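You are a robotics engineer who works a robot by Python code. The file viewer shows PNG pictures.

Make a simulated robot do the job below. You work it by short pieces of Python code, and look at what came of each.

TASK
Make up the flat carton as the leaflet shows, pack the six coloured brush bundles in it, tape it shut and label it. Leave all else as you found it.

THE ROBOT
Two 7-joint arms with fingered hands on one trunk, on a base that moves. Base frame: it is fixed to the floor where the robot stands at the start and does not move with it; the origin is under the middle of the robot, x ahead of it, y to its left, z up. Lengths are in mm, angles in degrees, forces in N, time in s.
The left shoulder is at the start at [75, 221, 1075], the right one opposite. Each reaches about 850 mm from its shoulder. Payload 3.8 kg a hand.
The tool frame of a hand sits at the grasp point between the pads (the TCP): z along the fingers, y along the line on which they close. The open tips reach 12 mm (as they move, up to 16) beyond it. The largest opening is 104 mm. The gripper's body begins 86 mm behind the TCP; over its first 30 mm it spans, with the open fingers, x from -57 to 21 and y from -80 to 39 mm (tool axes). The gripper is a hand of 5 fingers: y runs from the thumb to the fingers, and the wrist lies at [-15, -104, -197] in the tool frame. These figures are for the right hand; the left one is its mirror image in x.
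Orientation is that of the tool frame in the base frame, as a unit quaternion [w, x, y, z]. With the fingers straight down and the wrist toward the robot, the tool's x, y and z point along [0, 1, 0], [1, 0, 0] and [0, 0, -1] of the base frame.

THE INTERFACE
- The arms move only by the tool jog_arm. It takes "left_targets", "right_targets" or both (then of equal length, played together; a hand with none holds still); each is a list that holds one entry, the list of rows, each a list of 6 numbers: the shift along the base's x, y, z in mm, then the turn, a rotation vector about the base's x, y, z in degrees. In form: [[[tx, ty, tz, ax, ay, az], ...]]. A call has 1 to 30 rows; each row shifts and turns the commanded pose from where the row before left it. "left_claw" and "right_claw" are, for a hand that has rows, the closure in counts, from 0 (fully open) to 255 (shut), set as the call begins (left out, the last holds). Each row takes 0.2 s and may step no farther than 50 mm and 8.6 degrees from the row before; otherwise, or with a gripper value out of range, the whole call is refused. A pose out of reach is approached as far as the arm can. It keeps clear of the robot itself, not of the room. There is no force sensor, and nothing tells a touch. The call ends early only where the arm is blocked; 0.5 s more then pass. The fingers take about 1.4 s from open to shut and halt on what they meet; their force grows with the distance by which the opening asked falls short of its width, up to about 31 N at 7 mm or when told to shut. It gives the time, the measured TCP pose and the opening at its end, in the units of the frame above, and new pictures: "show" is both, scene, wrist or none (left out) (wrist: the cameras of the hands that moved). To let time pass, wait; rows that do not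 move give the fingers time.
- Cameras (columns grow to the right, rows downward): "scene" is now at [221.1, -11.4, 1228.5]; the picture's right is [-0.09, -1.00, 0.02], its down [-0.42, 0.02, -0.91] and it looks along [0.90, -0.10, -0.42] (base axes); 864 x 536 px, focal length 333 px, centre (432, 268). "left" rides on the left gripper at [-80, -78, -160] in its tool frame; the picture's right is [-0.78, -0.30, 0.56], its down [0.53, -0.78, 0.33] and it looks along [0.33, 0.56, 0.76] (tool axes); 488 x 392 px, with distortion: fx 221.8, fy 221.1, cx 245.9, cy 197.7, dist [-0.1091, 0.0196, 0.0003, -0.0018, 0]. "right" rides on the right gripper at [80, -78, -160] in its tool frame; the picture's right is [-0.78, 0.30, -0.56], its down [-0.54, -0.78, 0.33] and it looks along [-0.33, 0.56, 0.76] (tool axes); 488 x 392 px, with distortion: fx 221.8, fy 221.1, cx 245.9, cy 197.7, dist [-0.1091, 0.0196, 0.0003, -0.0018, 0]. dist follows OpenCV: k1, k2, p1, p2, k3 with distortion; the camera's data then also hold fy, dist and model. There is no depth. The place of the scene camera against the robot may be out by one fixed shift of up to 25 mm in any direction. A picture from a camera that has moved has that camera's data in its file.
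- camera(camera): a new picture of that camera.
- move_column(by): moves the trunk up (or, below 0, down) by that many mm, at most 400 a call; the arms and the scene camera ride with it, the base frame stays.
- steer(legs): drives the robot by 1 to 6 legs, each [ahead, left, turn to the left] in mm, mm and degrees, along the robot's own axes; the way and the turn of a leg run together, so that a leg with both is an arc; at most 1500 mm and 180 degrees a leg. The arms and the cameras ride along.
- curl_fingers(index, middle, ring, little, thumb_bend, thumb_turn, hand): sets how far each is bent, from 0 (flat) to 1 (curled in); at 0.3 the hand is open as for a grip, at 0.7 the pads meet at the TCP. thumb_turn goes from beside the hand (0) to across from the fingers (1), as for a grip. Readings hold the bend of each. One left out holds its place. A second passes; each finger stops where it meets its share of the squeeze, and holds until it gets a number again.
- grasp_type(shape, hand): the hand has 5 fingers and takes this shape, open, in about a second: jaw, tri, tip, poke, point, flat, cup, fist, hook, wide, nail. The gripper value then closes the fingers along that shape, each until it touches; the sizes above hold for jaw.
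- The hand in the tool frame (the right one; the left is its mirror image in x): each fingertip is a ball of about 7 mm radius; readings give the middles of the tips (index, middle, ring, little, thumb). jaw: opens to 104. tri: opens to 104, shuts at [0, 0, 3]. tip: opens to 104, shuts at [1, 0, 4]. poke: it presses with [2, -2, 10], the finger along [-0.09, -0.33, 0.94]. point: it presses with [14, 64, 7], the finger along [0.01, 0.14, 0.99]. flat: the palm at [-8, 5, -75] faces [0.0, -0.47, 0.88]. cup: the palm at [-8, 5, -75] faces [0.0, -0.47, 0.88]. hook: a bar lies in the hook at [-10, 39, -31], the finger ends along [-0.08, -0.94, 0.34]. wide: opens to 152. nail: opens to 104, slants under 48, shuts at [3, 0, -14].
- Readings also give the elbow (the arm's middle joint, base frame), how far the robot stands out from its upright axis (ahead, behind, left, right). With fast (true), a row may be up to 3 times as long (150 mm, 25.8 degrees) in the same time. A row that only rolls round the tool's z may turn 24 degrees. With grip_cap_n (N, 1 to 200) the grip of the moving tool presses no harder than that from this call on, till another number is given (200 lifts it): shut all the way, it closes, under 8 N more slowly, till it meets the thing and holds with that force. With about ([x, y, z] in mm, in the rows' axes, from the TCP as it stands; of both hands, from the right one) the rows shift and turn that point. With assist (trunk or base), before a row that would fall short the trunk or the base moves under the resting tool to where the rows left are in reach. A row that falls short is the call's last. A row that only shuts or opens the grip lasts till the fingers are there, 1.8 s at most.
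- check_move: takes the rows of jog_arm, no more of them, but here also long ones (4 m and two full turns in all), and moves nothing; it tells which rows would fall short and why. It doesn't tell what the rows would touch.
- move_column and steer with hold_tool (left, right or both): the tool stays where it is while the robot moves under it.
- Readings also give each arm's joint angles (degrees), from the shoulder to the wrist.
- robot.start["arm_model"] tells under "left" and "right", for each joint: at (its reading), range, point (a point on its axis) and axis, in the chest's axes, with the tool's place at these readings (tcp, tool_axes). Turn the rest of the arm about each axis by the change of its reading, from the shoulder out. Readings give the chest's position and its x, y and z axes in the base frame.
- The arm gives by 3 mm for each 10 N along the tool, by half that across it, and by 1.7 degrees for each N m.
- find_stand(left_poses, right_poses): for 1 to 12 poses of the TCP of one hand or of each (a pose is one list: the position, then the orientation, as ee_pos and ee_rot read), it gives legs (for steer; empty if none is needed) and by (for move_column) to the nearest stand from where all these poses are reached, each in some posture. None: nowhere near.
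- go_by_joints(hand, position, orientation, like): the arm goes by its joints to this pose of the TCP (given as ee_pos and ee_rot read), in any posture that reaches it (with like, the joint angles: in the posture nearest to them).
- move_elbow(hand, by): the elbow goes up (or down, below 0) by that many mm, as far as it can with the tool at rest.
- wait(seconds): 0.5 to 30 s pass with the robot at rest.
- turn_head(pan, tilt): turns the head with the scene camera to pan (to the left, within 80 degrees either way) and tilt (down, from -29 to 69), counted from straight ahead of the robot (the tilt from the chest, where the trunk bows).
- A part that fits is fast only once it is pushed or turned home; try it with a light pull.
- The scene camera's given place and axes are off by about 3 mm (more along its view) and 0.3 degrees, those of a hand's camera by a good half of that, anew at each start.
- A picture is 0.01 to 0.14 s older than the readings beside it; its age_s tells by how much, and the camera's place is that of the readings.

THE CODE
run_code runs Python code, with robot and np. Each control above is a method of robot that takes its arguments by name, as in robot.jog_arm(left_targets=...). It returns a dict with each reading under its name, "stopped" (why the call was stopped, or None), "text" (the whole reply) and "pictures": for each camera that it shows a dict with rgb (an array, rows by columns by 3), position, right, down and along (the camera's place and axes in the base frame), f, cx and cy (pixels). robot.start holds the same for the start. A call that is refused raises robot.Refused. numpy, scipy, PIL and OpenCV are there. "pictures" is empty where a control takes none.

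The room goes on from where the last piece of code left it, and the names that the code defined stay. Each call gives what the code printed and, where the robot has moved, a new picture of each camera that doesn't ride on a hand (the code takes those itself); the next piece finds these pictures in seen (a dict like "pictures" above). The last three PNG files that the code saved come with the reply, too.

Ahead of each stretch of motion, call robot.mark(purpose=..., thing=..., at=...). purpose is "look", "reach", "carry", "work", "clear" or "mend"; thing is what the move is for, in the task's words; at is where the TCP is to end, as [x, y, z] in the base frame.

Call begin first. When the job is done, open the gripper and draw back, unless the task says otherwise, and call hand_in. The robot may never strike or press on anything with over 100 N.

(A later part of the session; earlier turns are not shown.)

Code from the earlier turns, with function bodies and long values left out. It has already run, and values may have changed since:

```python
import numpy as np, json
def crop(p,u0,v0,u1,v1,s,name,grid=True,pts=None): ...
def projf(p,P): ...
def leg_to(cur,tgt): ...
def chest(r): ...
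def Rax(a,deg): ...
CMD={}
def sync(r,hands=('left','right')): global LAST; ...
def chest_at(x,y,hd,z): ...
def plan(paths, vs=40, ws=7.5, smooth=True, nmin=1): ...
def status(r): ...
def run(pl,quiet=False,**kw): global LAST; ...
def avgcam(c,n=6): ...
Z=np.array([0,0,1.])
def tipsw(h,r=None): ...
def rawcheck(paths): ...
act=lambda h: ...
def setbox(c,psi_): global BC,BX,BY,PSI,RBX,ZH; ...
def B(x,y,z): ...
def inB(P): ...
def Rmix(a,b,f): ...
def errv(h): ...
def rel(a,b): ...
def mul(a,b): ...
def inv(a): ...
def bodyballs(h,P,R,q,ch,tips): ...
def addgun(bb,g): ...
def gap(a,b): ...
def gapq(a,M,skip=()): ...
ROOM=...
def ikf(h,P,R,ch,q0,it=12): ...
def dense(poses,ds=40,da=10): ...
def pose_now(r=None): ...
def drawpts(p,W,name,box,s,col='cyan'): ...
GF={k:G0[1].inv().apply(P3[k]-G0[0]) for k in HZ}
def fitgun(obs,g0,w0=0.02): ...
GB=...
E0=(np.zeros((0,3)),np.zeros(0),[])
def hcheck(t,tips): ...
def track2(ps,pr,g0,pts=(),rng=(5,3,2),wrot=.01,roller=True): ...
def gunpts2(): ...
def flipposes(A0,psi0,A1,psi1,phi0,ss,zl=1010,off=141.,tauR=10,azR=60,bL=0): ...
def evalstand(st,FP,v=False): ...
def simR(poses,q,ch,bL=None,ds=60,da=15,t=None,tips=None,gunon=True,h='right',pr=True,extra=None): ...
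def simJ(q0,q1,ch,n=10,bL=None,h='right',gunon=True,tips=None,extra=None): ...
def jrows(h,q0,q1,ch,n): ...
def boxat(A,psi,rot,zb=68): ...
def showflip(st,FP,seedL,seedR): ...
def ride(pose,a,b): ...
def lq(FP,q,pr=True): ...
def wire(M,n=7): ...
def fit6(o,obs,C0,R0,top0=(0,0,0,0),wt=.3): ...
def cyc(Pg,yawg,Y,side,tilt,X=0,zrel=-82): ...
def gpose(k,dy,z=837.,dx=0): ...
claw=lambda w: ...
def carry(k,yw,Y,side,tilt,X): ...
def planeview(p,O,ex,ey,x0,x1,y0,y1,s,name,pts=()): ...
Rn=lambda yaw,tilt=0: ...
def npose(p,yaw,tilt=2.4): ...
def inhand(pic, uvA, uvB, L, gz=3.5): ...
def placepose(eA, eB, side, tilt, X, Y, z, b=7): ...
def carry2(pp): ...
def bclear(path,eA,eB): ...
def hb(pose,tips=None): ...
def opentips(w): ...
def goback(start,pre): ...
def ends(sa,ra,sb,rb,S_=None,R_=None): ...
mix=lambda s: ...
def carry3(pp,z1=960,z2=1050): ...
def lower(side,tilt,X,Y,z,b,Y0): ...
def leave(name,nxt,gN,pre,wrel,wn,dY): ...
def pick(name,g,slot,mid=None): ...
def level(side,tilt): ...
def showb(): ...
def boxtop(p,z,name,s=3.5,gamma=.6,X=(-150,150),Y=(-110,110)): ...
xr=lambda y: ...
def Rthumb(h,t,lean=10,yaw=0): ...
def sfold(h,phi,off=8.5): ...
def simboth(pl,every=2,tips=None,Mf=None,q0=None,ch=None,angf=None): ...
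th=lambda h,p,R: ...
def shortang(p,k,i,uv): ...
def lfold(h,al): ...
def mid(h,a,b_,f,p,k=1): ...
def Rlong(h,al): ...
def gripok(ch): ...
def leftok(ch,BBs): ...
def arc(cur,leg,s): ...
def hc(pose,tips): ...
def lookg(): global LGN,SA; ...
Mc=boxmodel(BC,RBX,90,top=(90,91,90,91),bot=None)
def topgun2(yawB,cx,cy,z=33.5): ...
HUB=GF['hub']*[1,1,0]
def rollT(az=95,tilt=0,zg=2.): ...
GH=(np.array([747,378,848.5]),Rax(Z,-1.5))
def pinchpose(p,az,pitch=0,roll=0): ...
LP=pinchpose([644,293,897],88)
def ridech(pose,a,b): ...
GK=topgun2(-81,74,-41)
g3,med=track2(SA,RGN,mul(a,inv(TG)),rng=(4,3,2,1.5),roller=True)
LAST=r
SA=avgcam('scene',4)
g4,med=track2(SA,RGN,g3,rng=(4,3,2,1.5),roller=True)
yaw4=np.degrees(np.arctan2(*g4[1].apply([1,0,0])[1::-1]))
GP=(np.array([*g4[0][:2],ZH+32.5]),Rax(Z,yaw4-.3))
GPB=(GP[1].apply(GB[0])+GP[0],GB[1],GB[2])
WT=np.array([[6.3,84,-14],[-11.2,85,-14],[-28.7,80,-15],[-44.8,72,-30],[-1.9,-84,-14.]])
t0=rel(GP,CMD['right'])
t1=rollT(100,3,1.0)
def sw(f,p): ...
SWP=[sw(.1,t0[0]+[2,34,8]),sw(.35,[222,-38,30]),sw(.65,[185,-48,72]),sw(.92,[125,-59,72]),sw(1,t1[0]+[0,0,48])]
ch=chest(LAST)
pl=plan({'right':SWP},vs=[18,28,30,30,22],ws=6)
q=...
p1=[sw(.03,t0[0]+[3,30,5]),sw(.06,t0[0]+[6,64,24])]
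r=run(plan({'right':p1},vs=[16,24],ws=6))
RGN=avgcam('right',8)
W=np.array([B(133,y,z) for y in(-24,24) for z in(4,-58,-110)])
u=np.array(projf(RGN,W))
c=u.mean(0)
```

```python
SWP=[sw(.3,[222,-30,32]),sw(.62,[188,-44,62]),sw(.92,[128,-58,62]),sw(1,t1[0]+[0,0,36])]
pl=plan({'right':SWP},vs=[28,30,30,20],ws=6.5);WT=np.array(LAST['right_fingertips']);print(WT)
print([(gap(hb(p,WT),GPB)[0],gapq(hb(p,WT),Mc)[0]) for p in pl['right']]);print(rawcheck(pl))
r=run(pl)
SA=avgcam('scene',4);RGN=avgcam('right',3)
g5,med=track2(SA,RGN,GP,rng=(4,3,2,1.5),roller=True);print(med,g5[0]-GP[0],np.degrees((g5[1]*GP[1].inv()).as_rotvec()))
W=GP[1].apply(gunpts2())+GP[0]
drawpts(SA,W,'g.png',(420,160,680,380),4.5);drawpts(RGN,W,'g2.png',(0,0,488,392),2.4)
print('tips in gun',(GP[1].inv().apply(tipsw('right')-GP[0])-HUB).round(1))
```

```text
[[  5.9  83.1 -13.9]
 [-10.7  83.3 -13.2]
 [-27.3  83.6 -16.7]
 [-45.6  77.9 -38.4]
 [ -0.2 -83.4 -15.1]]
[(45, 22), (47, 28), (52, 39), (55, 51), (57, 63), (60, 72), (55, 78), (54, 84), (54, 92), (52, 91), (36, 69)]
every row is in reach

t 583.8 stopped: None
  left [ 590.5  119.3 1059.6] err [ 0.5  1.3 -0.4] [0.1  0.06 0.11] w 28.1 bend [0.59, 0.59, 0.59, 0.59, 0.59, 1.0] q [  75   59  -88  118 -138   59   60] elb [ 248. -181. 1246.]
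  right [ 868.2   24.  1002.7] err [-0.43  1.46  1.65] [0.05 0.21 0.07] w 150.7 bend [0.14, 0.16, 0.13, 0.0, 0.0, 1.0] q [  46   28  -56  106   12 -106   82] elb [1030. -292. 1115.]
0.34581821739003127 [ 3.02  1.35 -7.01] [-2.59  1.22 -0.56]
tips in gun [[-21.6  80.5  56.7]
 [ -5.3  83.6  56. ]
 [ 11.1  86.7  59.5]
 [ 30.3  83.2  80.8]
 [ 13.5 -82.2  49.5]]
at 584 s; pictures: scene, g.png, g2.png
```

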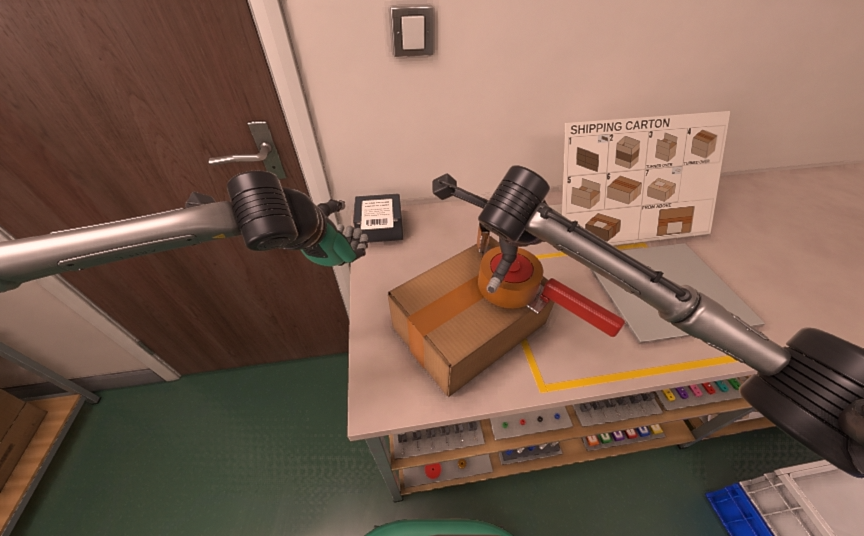

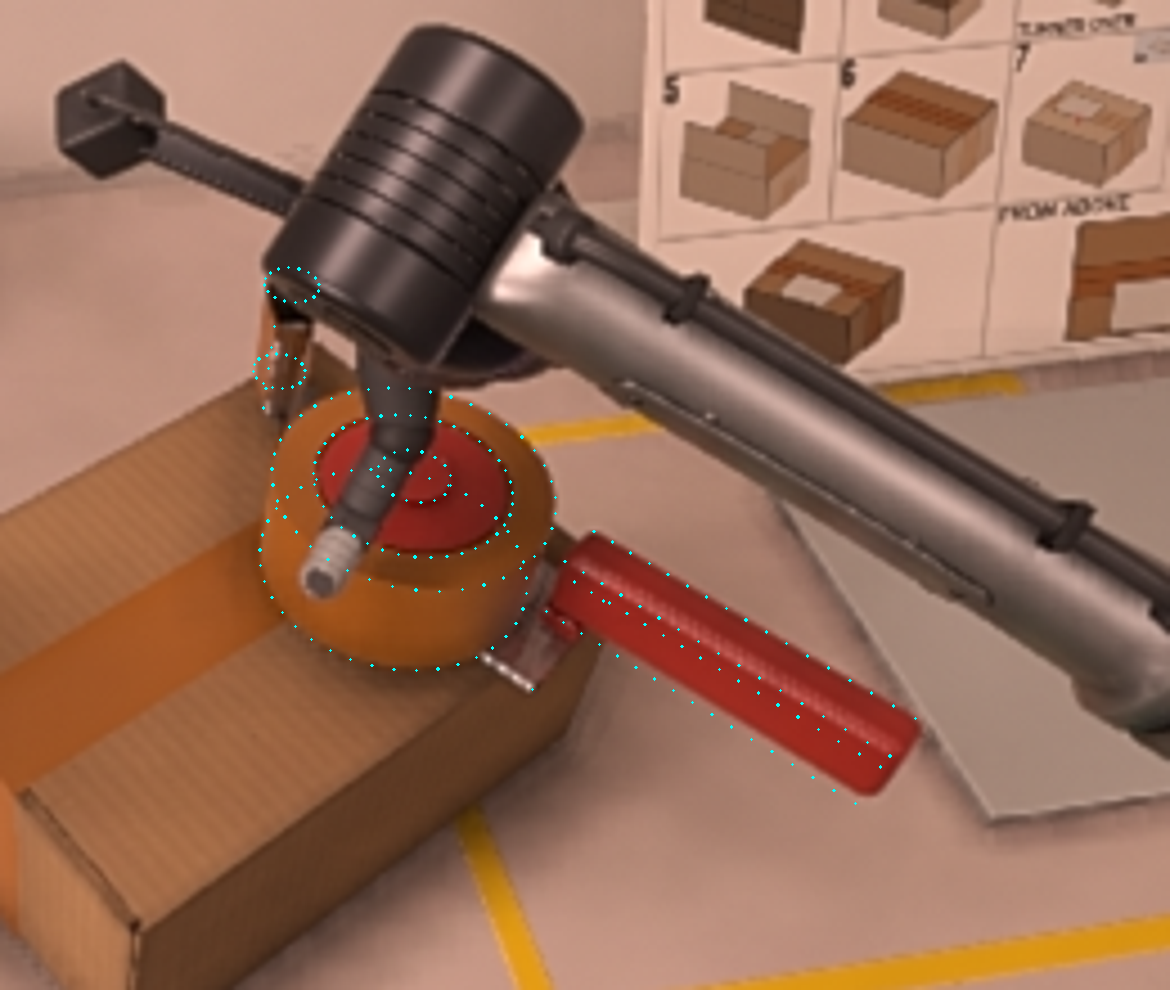

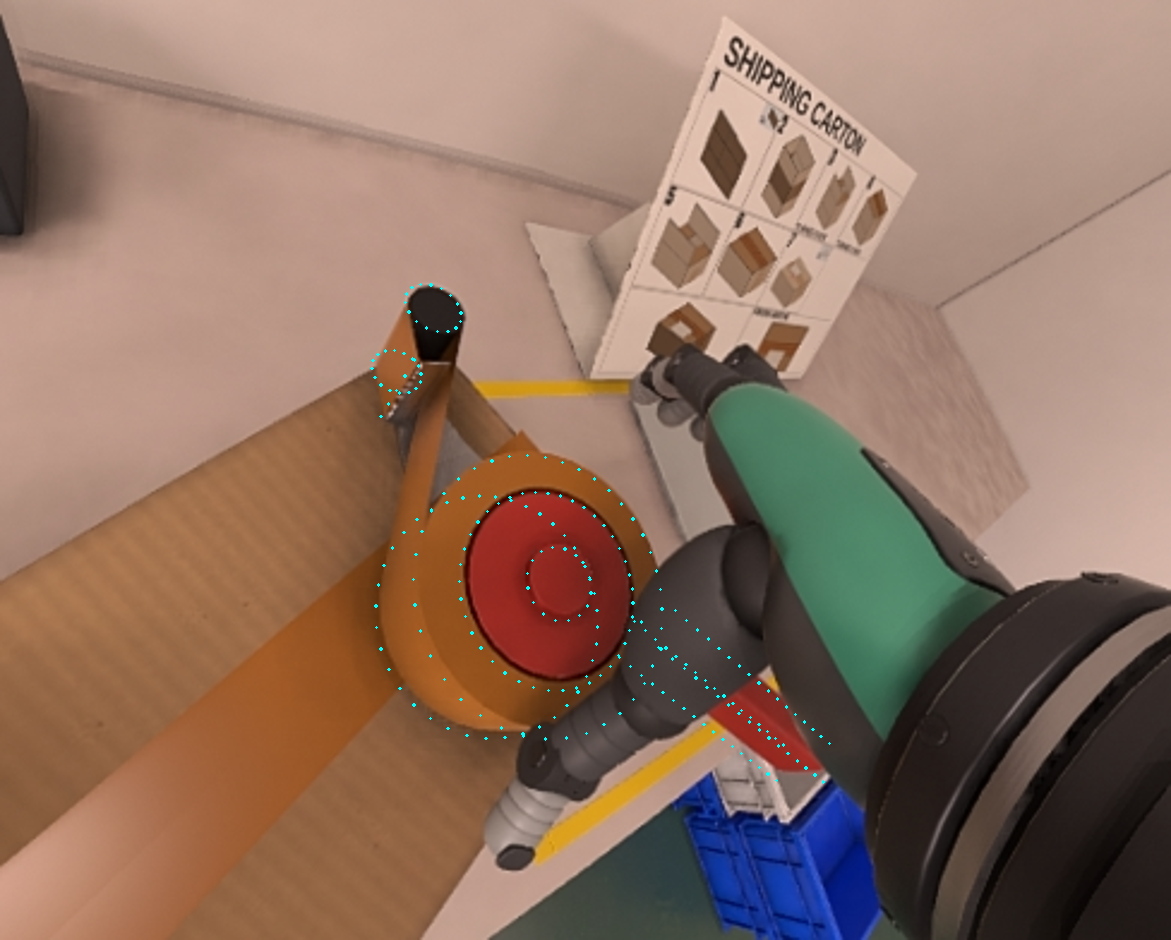

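```python
ev=errv('right');Pg,Rg=mul(GP,rollT(100,2,-2.5));Pg=Pg+[1.5,1,0]-ev*[1,1,.5]
r=run(plan({'right':[(Pg,Rg)]},vs=13),right_claw=25,quiet=True)
r=robot.jog_arm(right_targets=[[[0,0,0,0,0,0]]],right_claw=255);LAST=r;status(r);print(r['right_fingertips'])
SA=avgcam('scene',4);RGN=avgcam('right',3)
g5,med=track2(SA,RGN,(GP[0]-[0,0,3],GP[1]),rng=(4,3,2,1.5),roller=True);print(med,g5[0]-GP[0],np.degrees((g5[1]*GP[1].inv()).as_rotvec()))
W=g5[1].apply(gunpts2())+g5[0]
drawpts(SA,W,'g.png',(420,160,680,380),4.5);drawpts(RGN,W,'g2.png',(0,0,488,392),2.4)
print('tips in gun',(g5[1].inv().apply(tipsw('right')-g5[0])-HUB).round(1))
```

```text
t 586.3 stopped: None
  left [ 589.8  120.6 1059.4] err [-0.2  2.6 -0.6] [0.1  0.06 0.11] w 28.1 bend [0.59, 0.59, 0.59, 0.59, 0.59, 1.0] q [  75   59  -88  118 -138   59   60] elb [ 248. -181. 1246.]
  right [870.4  22.4 963.2] err [-0.17  0.31  2.48] [ 0.16  0.13 -0.04] w 124.9 bend [0.26, 0.31, 0.32, 0.32, 0.0, 1.0] q [  44   29  -58  103   11 -101   84] elb [1032. -302. 1107.]
[[7.5, 65.6, -1.6], [-11.0, 58.1, 4.3], [-27.5, 56.8, 0.3], [-43.2, 55.7, -19.6], [-0.1, -78.3, -9.0]]
0.45860703214660015 [-0.22  0.42 -2.83] [-1.65  0.61  0.56]
tips in gun [[-17.   63.5   4.4]
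 [  2.3  59.5  -2.2]
 [ 18.9  60.7   1.4]
 [ 35.1  61.   20.9]
 [ 14.1 -77.4   2.6]]
at 586 s; pictures: scene, g.png, g2.png
```

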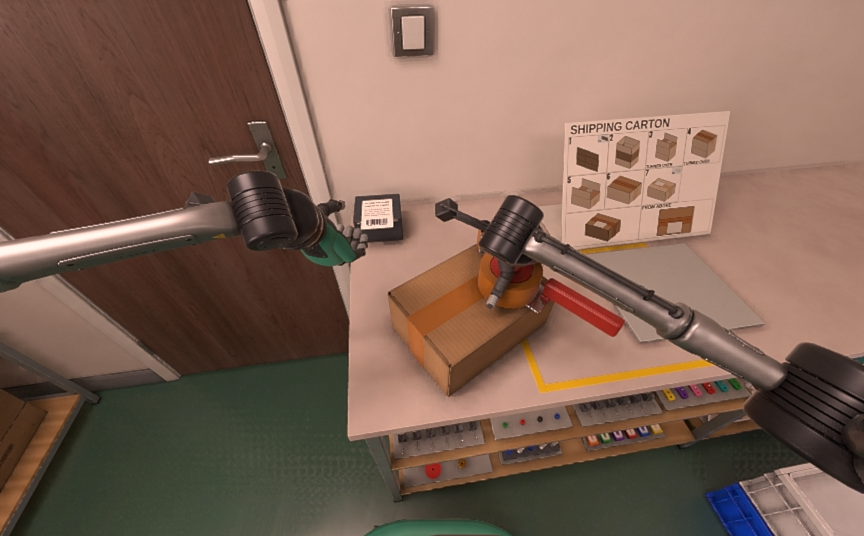

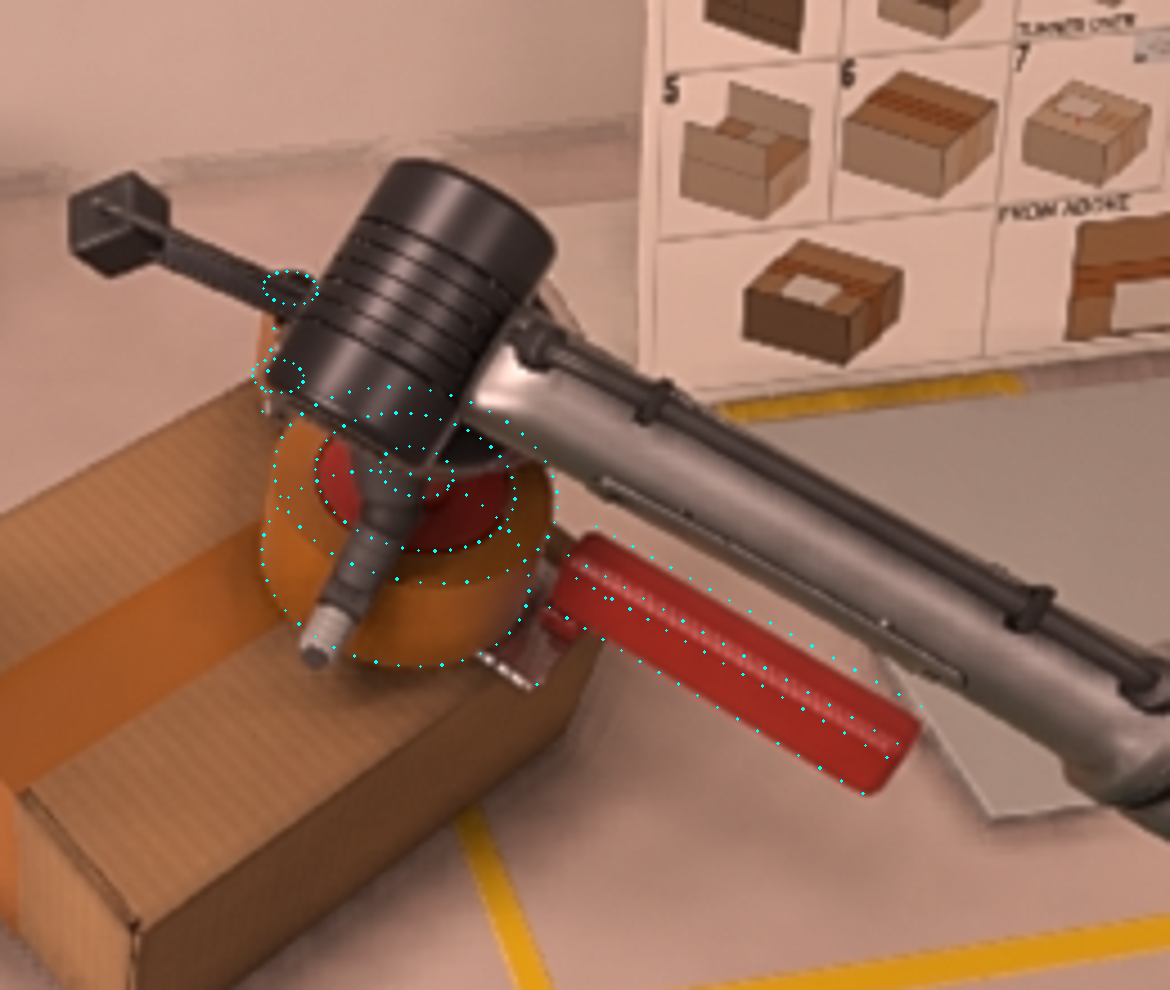

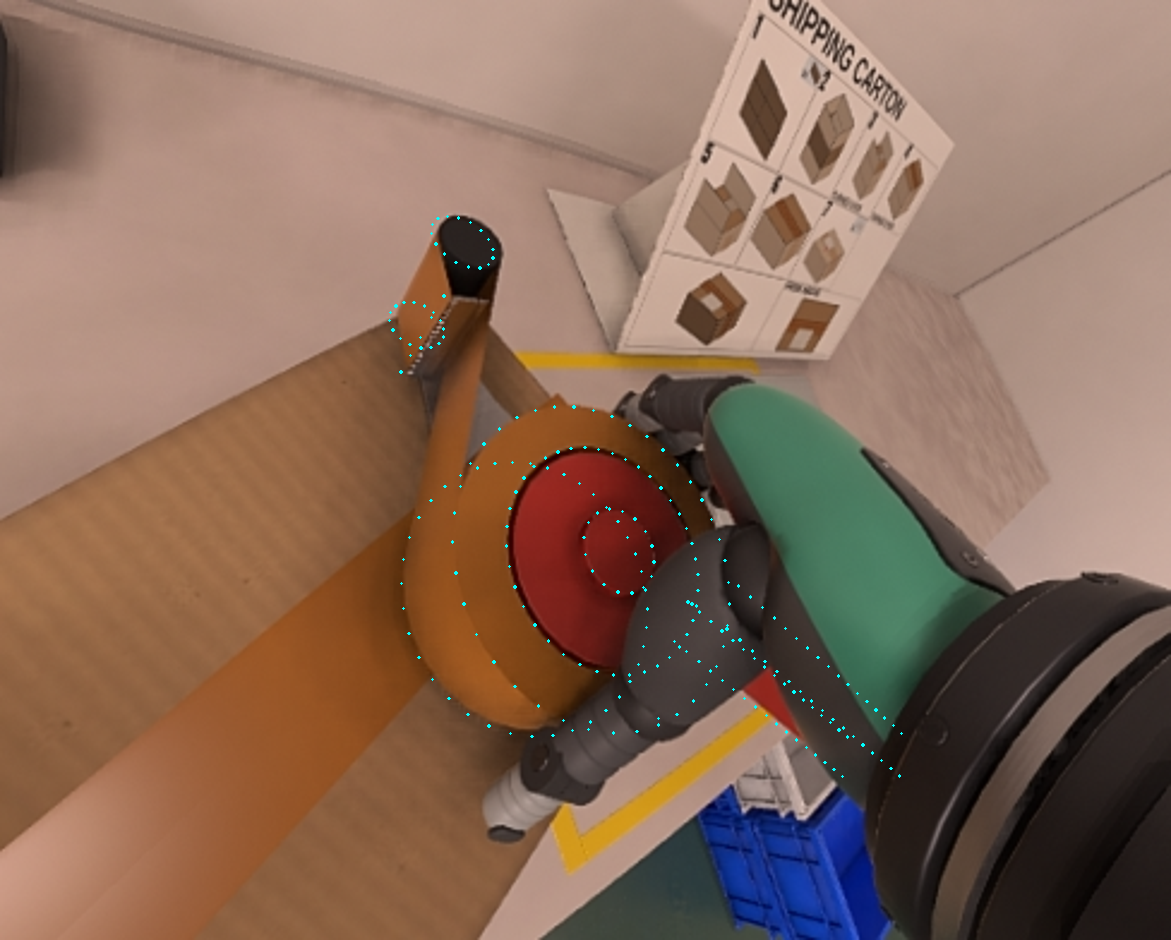

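```python
r=robot.wait(seconds=.6);LAST=r;status(r);print(r['right_fingertips'])
RGN=avgcam('right',3);crop(RGN,150,150,330,370,5,'c.png')
```

```text
t 586.9 stopped: None
  left [ 589.8  120.1 1059.8] err [-0.2  2.1 -0.2] [0.03 0.16 0.17] w 28.1 bend [0.59, 0.59, 0.59, 0.59, 0.59, 1.0] q [  75   59  -88  118 -138   59   60] elb [ 248. -181. 1246.]
  right [871.1  22.5 965.2] err [0.53 0.41 4.48] [0.2  0.24 0.18] w 117.7 bend [0.31, 0.33, 0.33, 0.32, 0.38, 1.0] q [  44   29  -58  104   11 -101   84] elb [1032. -302. 1107.]
[[5.8, 61.2, -0.4], [-11.0, 55.9, 3.8], [-27.8, 55.5, -0.2], [-43.3, 55.2, -18.0], [-0.4, -63.7, -0.8]]
at 587 s; pictures: scene, c.png
```

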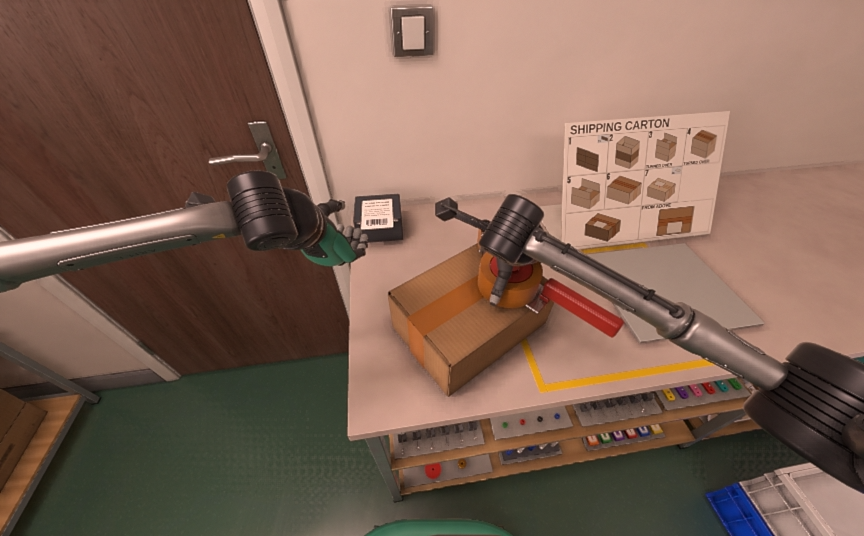

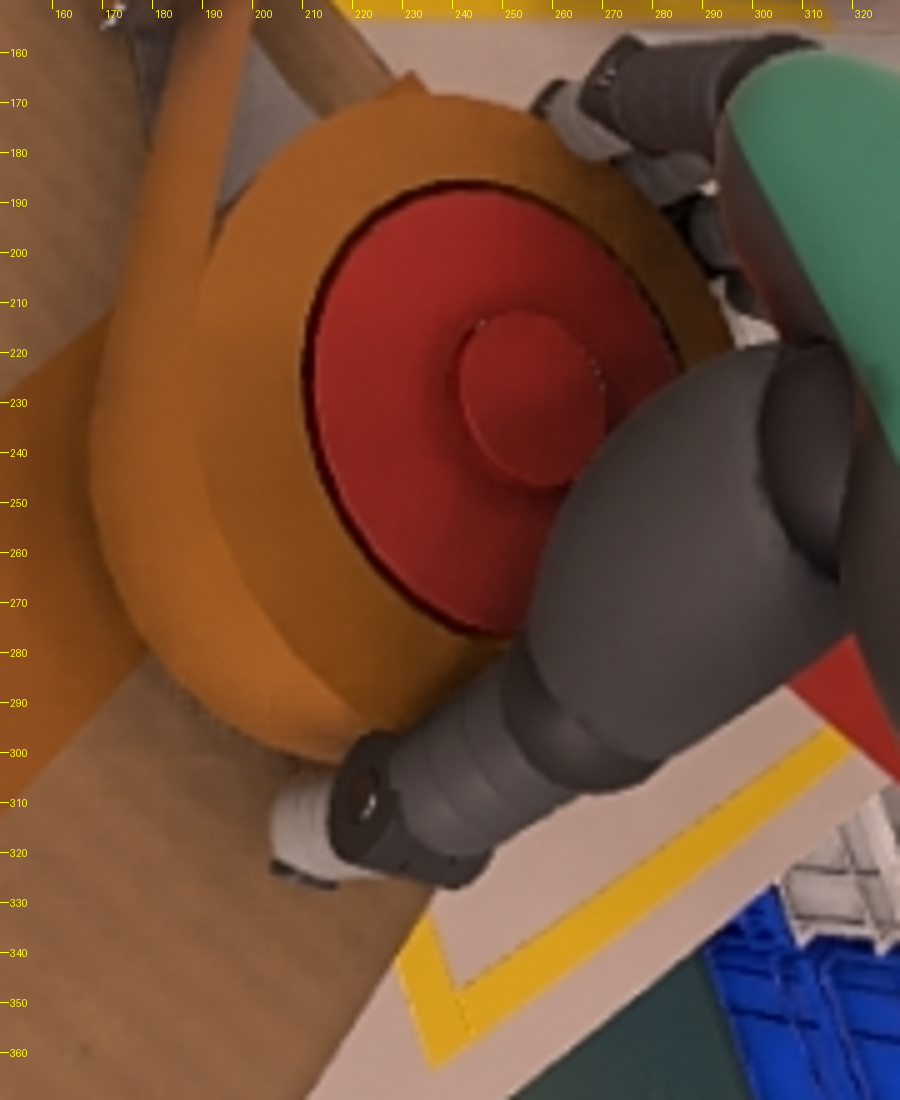

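```python
def rfit(g0,show=True):
    global RGN,SA
    RGN=avgcam('right',3);SA=avgcam('scene',4)
    g,med=track2(SA,RGN,g0,rng=(5,3,2,1.5),roller=True)
    print('med %.2f'%med,'roller',g[0],'hub',g[1].apply(HUB)+g[0],'tilt: x-axis up %.1f, y-axis up %.1f, yaw %.1f'%(*np.degrees(np.arcsin(g[1].as_matrix()[2,:2])),np.degrees(np.arctan2(*g[1].apply([1,0,0])[1::-1]))))
    if show:
        W=g[1].apply(gunpts2())+g[0];u=np.array(projf(SA,W));c=(u.min(0)+u.max(0))/2
        drawpts(SA,W,'g.png',(int(c[0]-120),int(c[1]-100),int(c[0]+120),int(c[1]+100)),5);drawpts(RGN,W,'g2.png',(100,40,400,370),3)
    return g
g6=rfit(g5,False);TG=rel(g6,act('right'))
P,R=CMD['right']
robot.mark(purpose='carry',thing='tape gun',at=mul(GH,TG)[0].round().tolist())
r=run(plan({'right':[(P+Z*18,R)]},vs=5));print(r['right_fingertips'])
g7=rfit(mul(act('right'),inv(TG)));t=rel(g7,act('right'));print(t[0]-TG[0],np.degrees((t[1]*TG[1].inv()).as_rotvec()))
```

```text
med 0.42 roller [856.99 145.01 962.82] hub [867.59  21.78 966.09] tilt: x-axis up 1.1, y-axis up -1.2, yaw -54.9
t 588.3 stopped: None
  left [ 590.9  119.8 1059.4] err [ 0.9  1.8 -0.6] [-0.13  0.19  0.17] w 28.1 bend [0.59, 0.59, 0.59, 0.59, 0.59, 1.0] q [  75   59  -88  118 -138   59   60] elb [ 248. -181. 1246.]
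  right [871.7  23.9 980.1] err [1.13 1.81 1.38] [ 0.2   0.24 -0.03] w 100.4 bend [0.27, 0.31, 0.35, 0.37, 0.35, 0.97] q [  45   29  -56  105   12 -103   83] elb [1030. -299. 1112.]
[[7.5, 65.2, -1.5], [-11.6, 58.4, 4.3], [-28.0, 53.2, -0.2], [-42.7, 51.7, -17.2], [-0.1, -61.9, 1.5]]
med 0.45 roller [853.31 150.39 981.1 ] hub [870.78  27.9  980.92] tilt: x-axis up -0.2, y-axis up -0.2, yaw -51.7
[ 2.31 -5.05  0.03] [-0.98 -1.25 -3.42]
at 588 s; pictures: scene, g.png, g2.png
```

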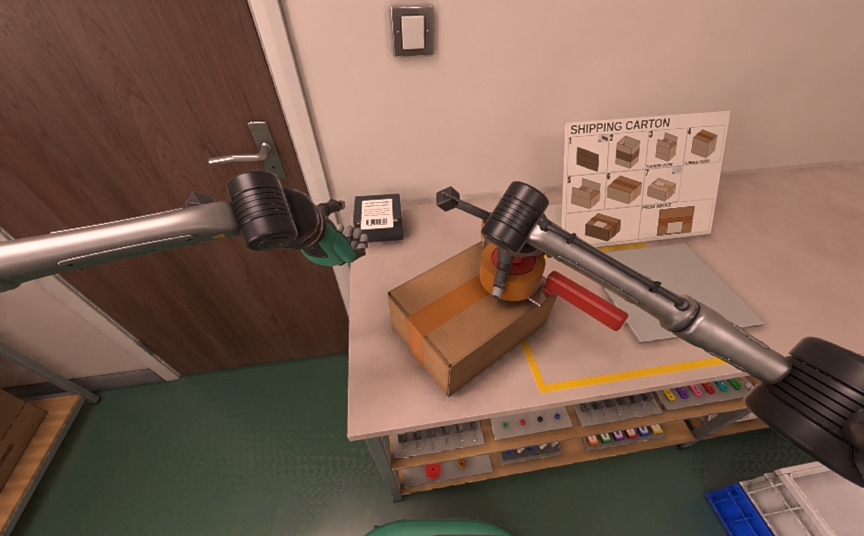

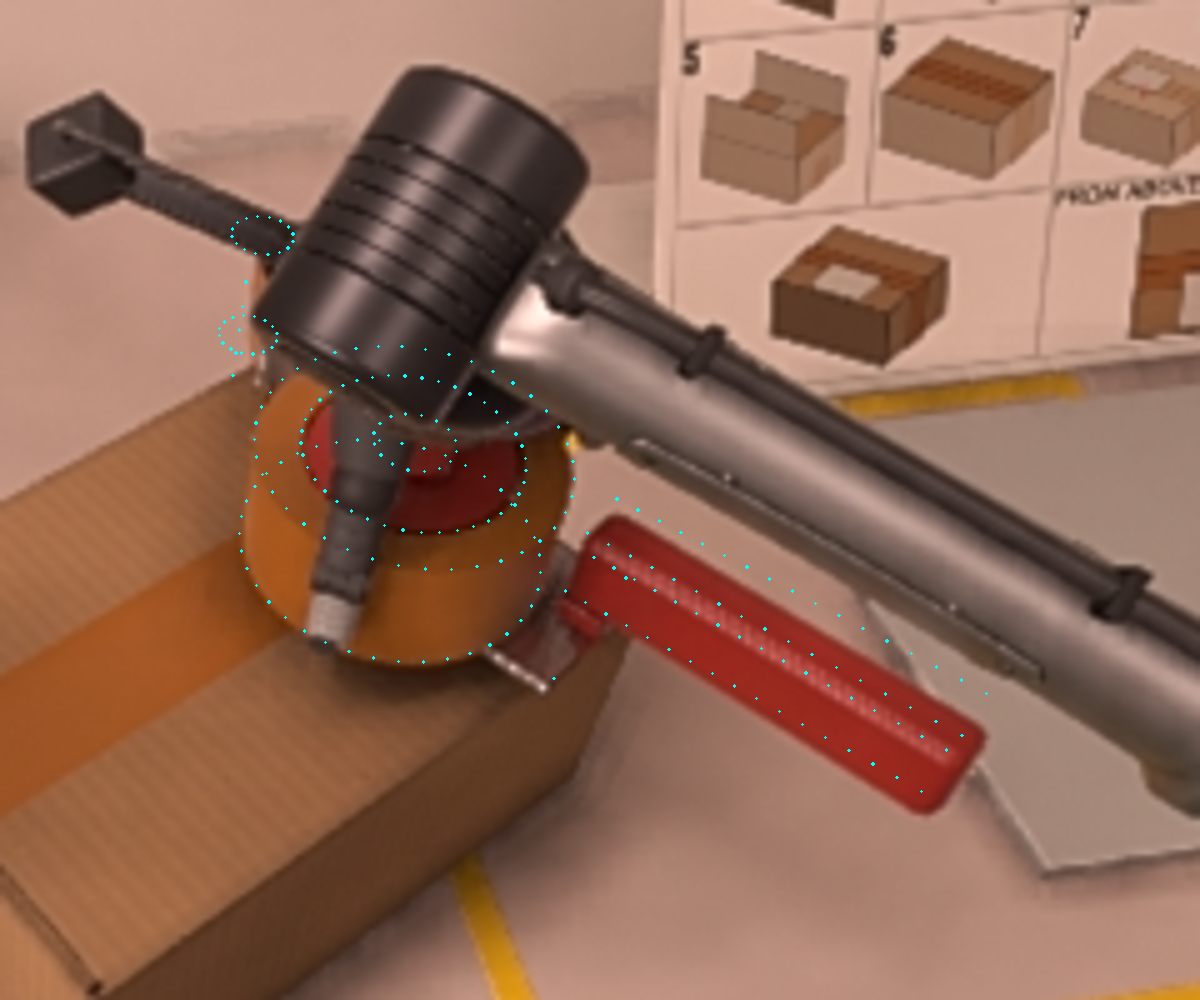

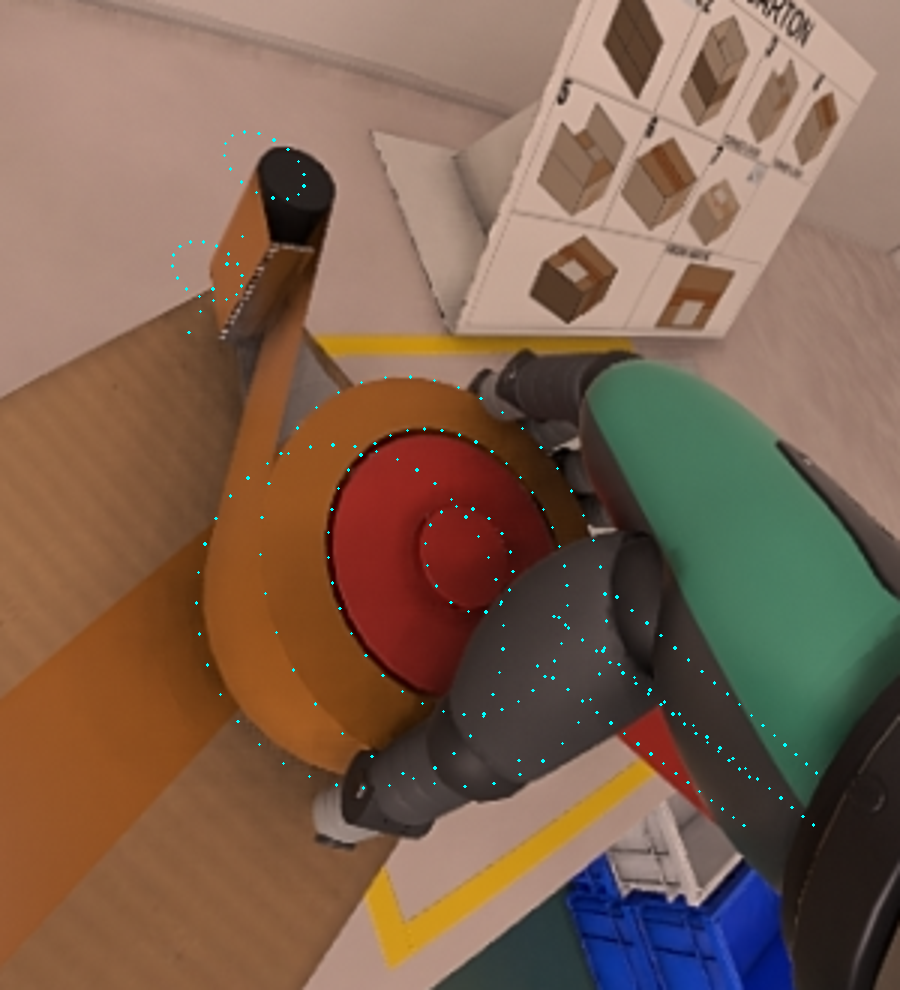

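```python
W=g7[1].apply(gunpts2())+g7[0];u=np.array(projf(SA,W));c=(u.min(0)+u.max(0))/2;u0,v0=int(c[0]-120),int(c[1]-100)
obs=[('roller',RGN,198.2,98.8),('hub',RGN,254.5,225.5),('plate',SA,u0+545/5-.5,v0+690/5-.5),('blade',RGN,100+273/3-.5,40+246/3-.5),(np.array([292,-36,0.]),SA,u0+950/5-.5,v0+772/5-.5)]
g8=fitgun(obs,g7)
g9,med=track2(SA,RGN,g8,pts=obs,rng=(2,1.5,1.5),roller=True)
for g in(g8,g9): print('roller',inB(g[0]),'hub',inB(g[1].apply(HUB)+g[0]),'plate',inB(g[1].apply(GF['plate'])+g[0]),'tilt',np.degrees(np.arcsin(g[1].as_matrix()[2,:2])),np.degrees(np.arctan2(*g[1].apply([1,0,0])[1::-1])))
W=g9[1].apply(gunpts2())+g9[0]
drawpts(SA,W,'g.png',(u0,v0,u0+240,v0+200),5);drawpts(RGN,W,'g2.png',(100,40,400,370),3)
print('tips in gun',(g9[1].inv().apply(tipsw('right')-g9[0])-HUB).round(1))
print(robot.camera(camera='right')['right_fingertips'])
```

```text
gun fit dx [14.6   1.8  -6.04 -0.26 -1.94 -5.16] res 0.99
Traceback (most recent call last):
  File "code390", line 4, in <module>
    g9,med=track2(SA,RGN,g8,pts=obs,rng=(2,1.5,1.5),roller=True)
           ~~~~~~^^^^^^^^^^^^^^^^^^^^^^^^^^^^^^^^^^^^^^^^^^^^^^^
  File "code183", line 17, in track2
    s_=least_squares(f,x,loss='soft_l1',f_scale=.5);x=s_.x
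  File "code183", line 16, in f
    return np.concatenate([((np.array(projf(p,g[1].apply(PT)+g[0]))-UV)*NN).sum(1)*WW for p,PT,UV,NN,WW in E]+[2*(np.array(projf(p,(g[1].apply(GF[k])+g[0])[None]))[0]-[u,v]) for k,p,u,v in pts]+[z*wrot])
                                                                                                                                               ~~^^^
TypeError: unhashable type: 'numpy.ndarray'
at 588 s; pictures: none, as the robot has not moved
```

```python
GF['hend']=np.array([292,-36,0.]);obs[-1]=('hend',)+obs[-1][1:]
g9,med=track2(SA,RGN,g8,pts=obs,rng=(2,1.5,1.5),roller=True)
def gshow(g): print('roller',g[0].round(1),inB(g[0]),'hub',inB(g[1].apply(HUB)+g[0]),'plate',inB(g[1].apply(GF['plate'])+g[0]),'tilt',np.degrees(np.arcsin(g[1].as_matrix()[2,:2])),np.degrees(np.arctan2(*g[1].apply([1,0,0])[1::-1])))
for g in(g8,g9): gshow(g)
W=g9[1].apply(gunpts2())+g9[0]
drawpts(SA,W,'g.png',(u0,v0,u0+240,v0+200),5);drawpts(RGN,W,'g2.png',(100,40,400,370),3)
print('tips in gun',(g9[1].inv().apply(tipsw('right')-g9[0])-HUB).round(1))
print(robot.camera(camera='right').get('right_fingertips'))
```

```text
roller [867.9 152.2 975.1] [[110.36  85.65  43.51]] hub [[ 61.52 -28.03  44.3 ]] plate [[  58.26 -103.97   18.98]] tilt [1.11 1.2 ] -56.9097405210494
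roller [868.9 152.3 975.2] [[111.31  85.32  43.64]] hub [[ 60.61 -27.5   46.62]] plate [[  55.8  -103.73   22.46]] tilt [1.87 0.47] -57.845530596074724
tips in gun [[-19.   57.8   5.9]
 [  0.9  55.8  -0.9]
 [ 18.3  54.4   2.8]
 [ 33.7  55.9  19.1]
 [ 17.6 -64.   -1.8]]
None
at 588 s; pictures: g.png, g2.png
```

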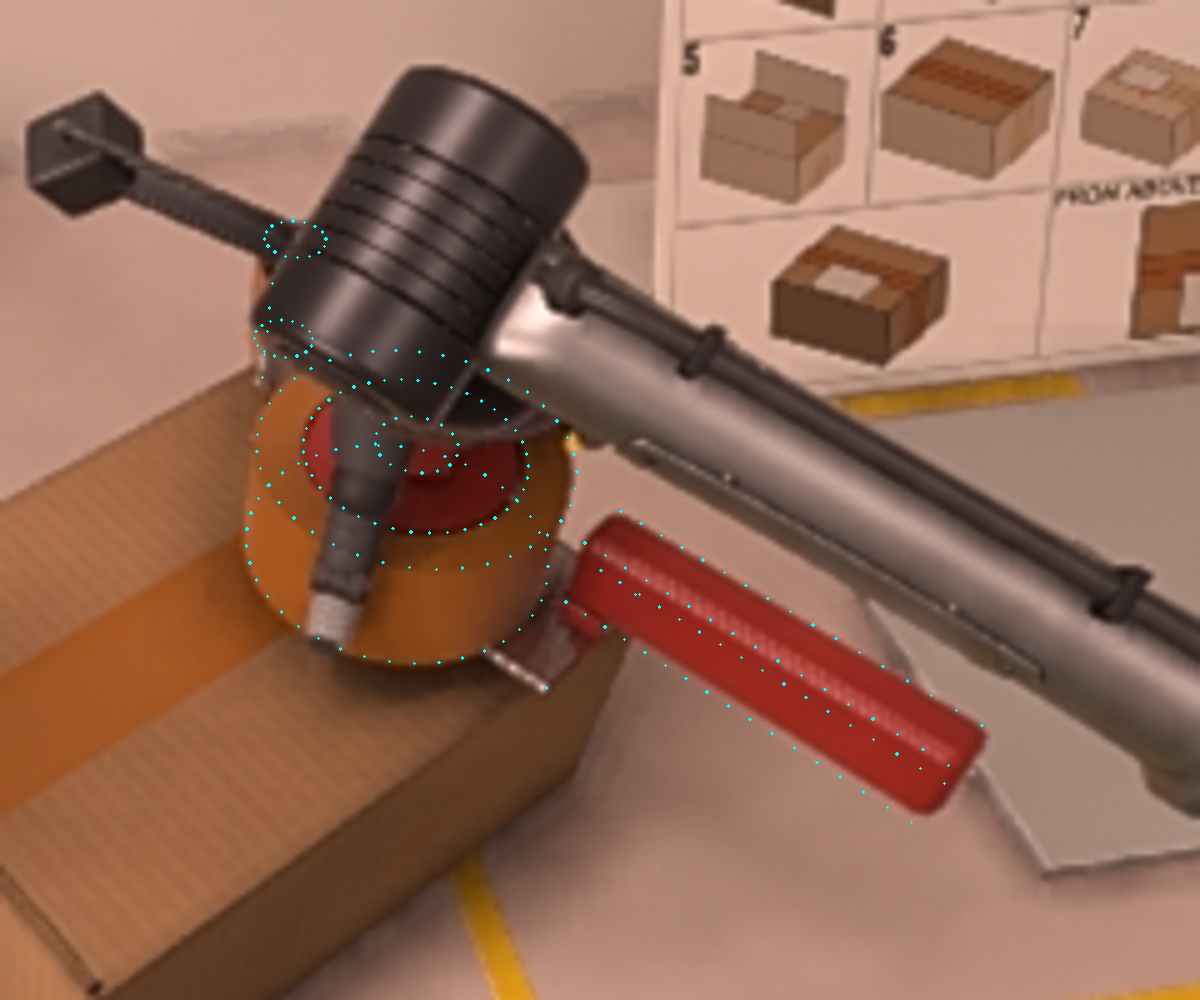

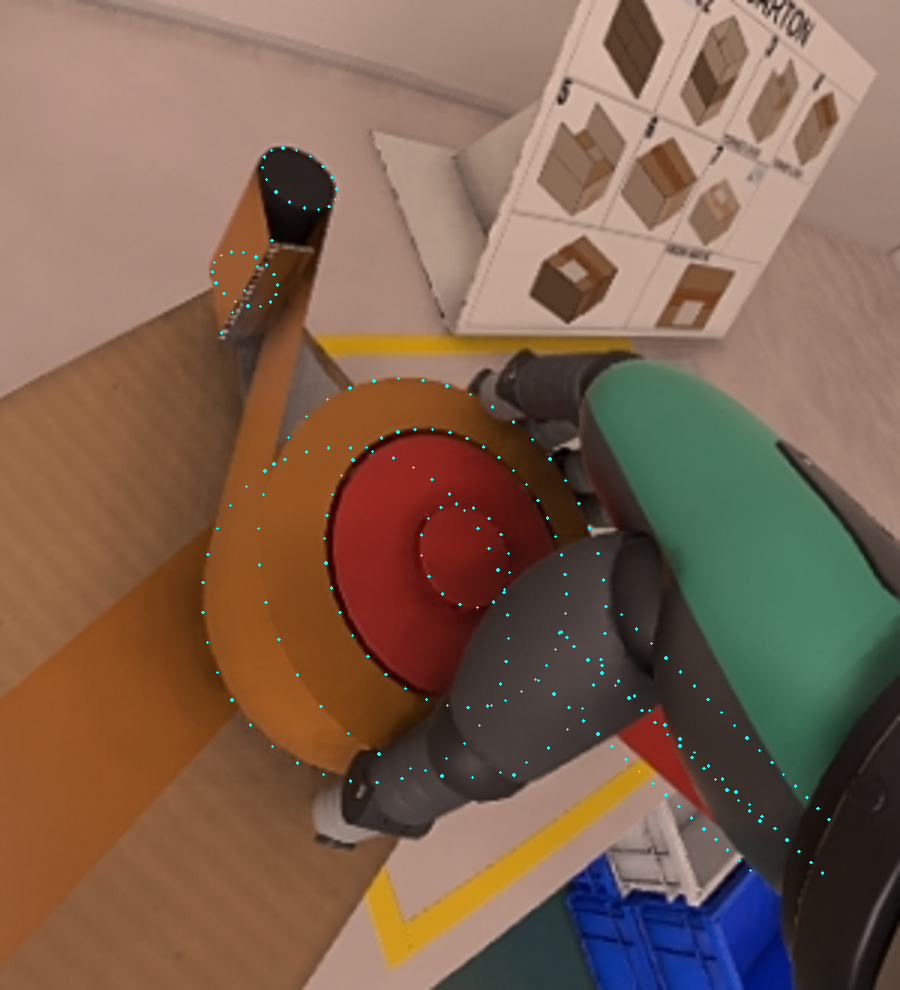

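```python
TG=TGm=rel(g9,act('right'));print(TG[0],TG[1].as_matrix())
ST=(692,-417,92);cur=pose_now();leg=leg_to(cur,ST);print(leg)
P,R=CMD['right'];up_=(P+Z*14,R)
for s in(0,.5,1):
    st=arc(cur,leg,s);pr_=ride(act('right'),cur,st);pl__=ride(act('left'),cur,st);g=mul(pr_,inv(TG))
    print(inB(g[1].apply(HUB)+g[0]).round(),gapq(addgun(E0,g),{**Mc,**ROOM}),pl__[0].round())
chS=chest_at(*ST,1232);print(ikf('right',*mul(GH,TG),chS,[85,14,-88,47,68,-28,46],40),ikf('left',*LP,chS,[85,20,-105,75,-152,50,90],40))
r=robot.steer(legs=[leg]);sync(r);status(r);print(pose_now(),r['chest position'],r['right_fingertips'])
g=rfit(mul(act('right'),inv(TG)));gshow(g)
```

```text
[110.31 -65.97   1.85] [[-0.97 -0.23 -0.05]
 [-0.23  0.97  0.02]
 [ 0.04  0.03 -1.  ]]
[29.930575944723657, -27.33234912916818, 12.000000000000002]
[[ 61. -28.  47.]] (10, 'plate', 't2') [ 591.  120. 1059.]
[[43. 17. 47.]] (10, 'plate', 't2') [ 548.  122. 1059.]
[[21. 60. 47.]] (14, 'plate', 't0') [ 504.  120. 1059.]
(array([ 77.71,  20.29, -91.37,  36.75,  80.85, -33.76,  11.42]), np.float64(0.028226009344921976)) (array([  79.56,   10.21, -107.62,   61.06, -155.99,   44.12,   88.99]), np.float64(0.16588150631983956))
t 589.9 stopped: None
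  left [ 504.7  122.  1058.9] err [0. 0. 0.] [0. 0. 0.] w 28.1 bend [0.59, 0.59, 0.59, 0.59, 0.59, 1.0] q [  75   59  -88  118 -138   59   60] elb [ 231. -245. 1247.]
  right [800.1  86.  980.7] err [0. 0. 0.] [0. 0. 0.] w 100.4 bend [0.27, 0.31, 0.35, 0.37, 0.35, 0.96] q [  45   29  -56  105   12 -103   83] elb [1026. -196. 1111.]
[686.8, -416.4, 91.7] [689.9, -441.7, 1294.6] [[6.8, 65.2, -0.9], [-10.3, 57.6, 3.7], [-28.0, 53.2, -0.2], [-42.2, 52.0, -17.1], [0.2, -60.9, 1.2]]
med 0.41 roller [769.45 212.9  975.54] hub [800.31  93.09 976.68] tilt: x-axis up 1.1, y-axis up 0.8, yaw -45.4
roller [769.5 212.9 975.5] [[ 48.82 183.59  43.99]] hub [[23.62 62.46 45.13]] plate [[ 35.39 -12.65  19.87]] tilt [1.09 0.83] -45.411940047157856
at 590 s; pictures: scene, g.png, g2.png
```

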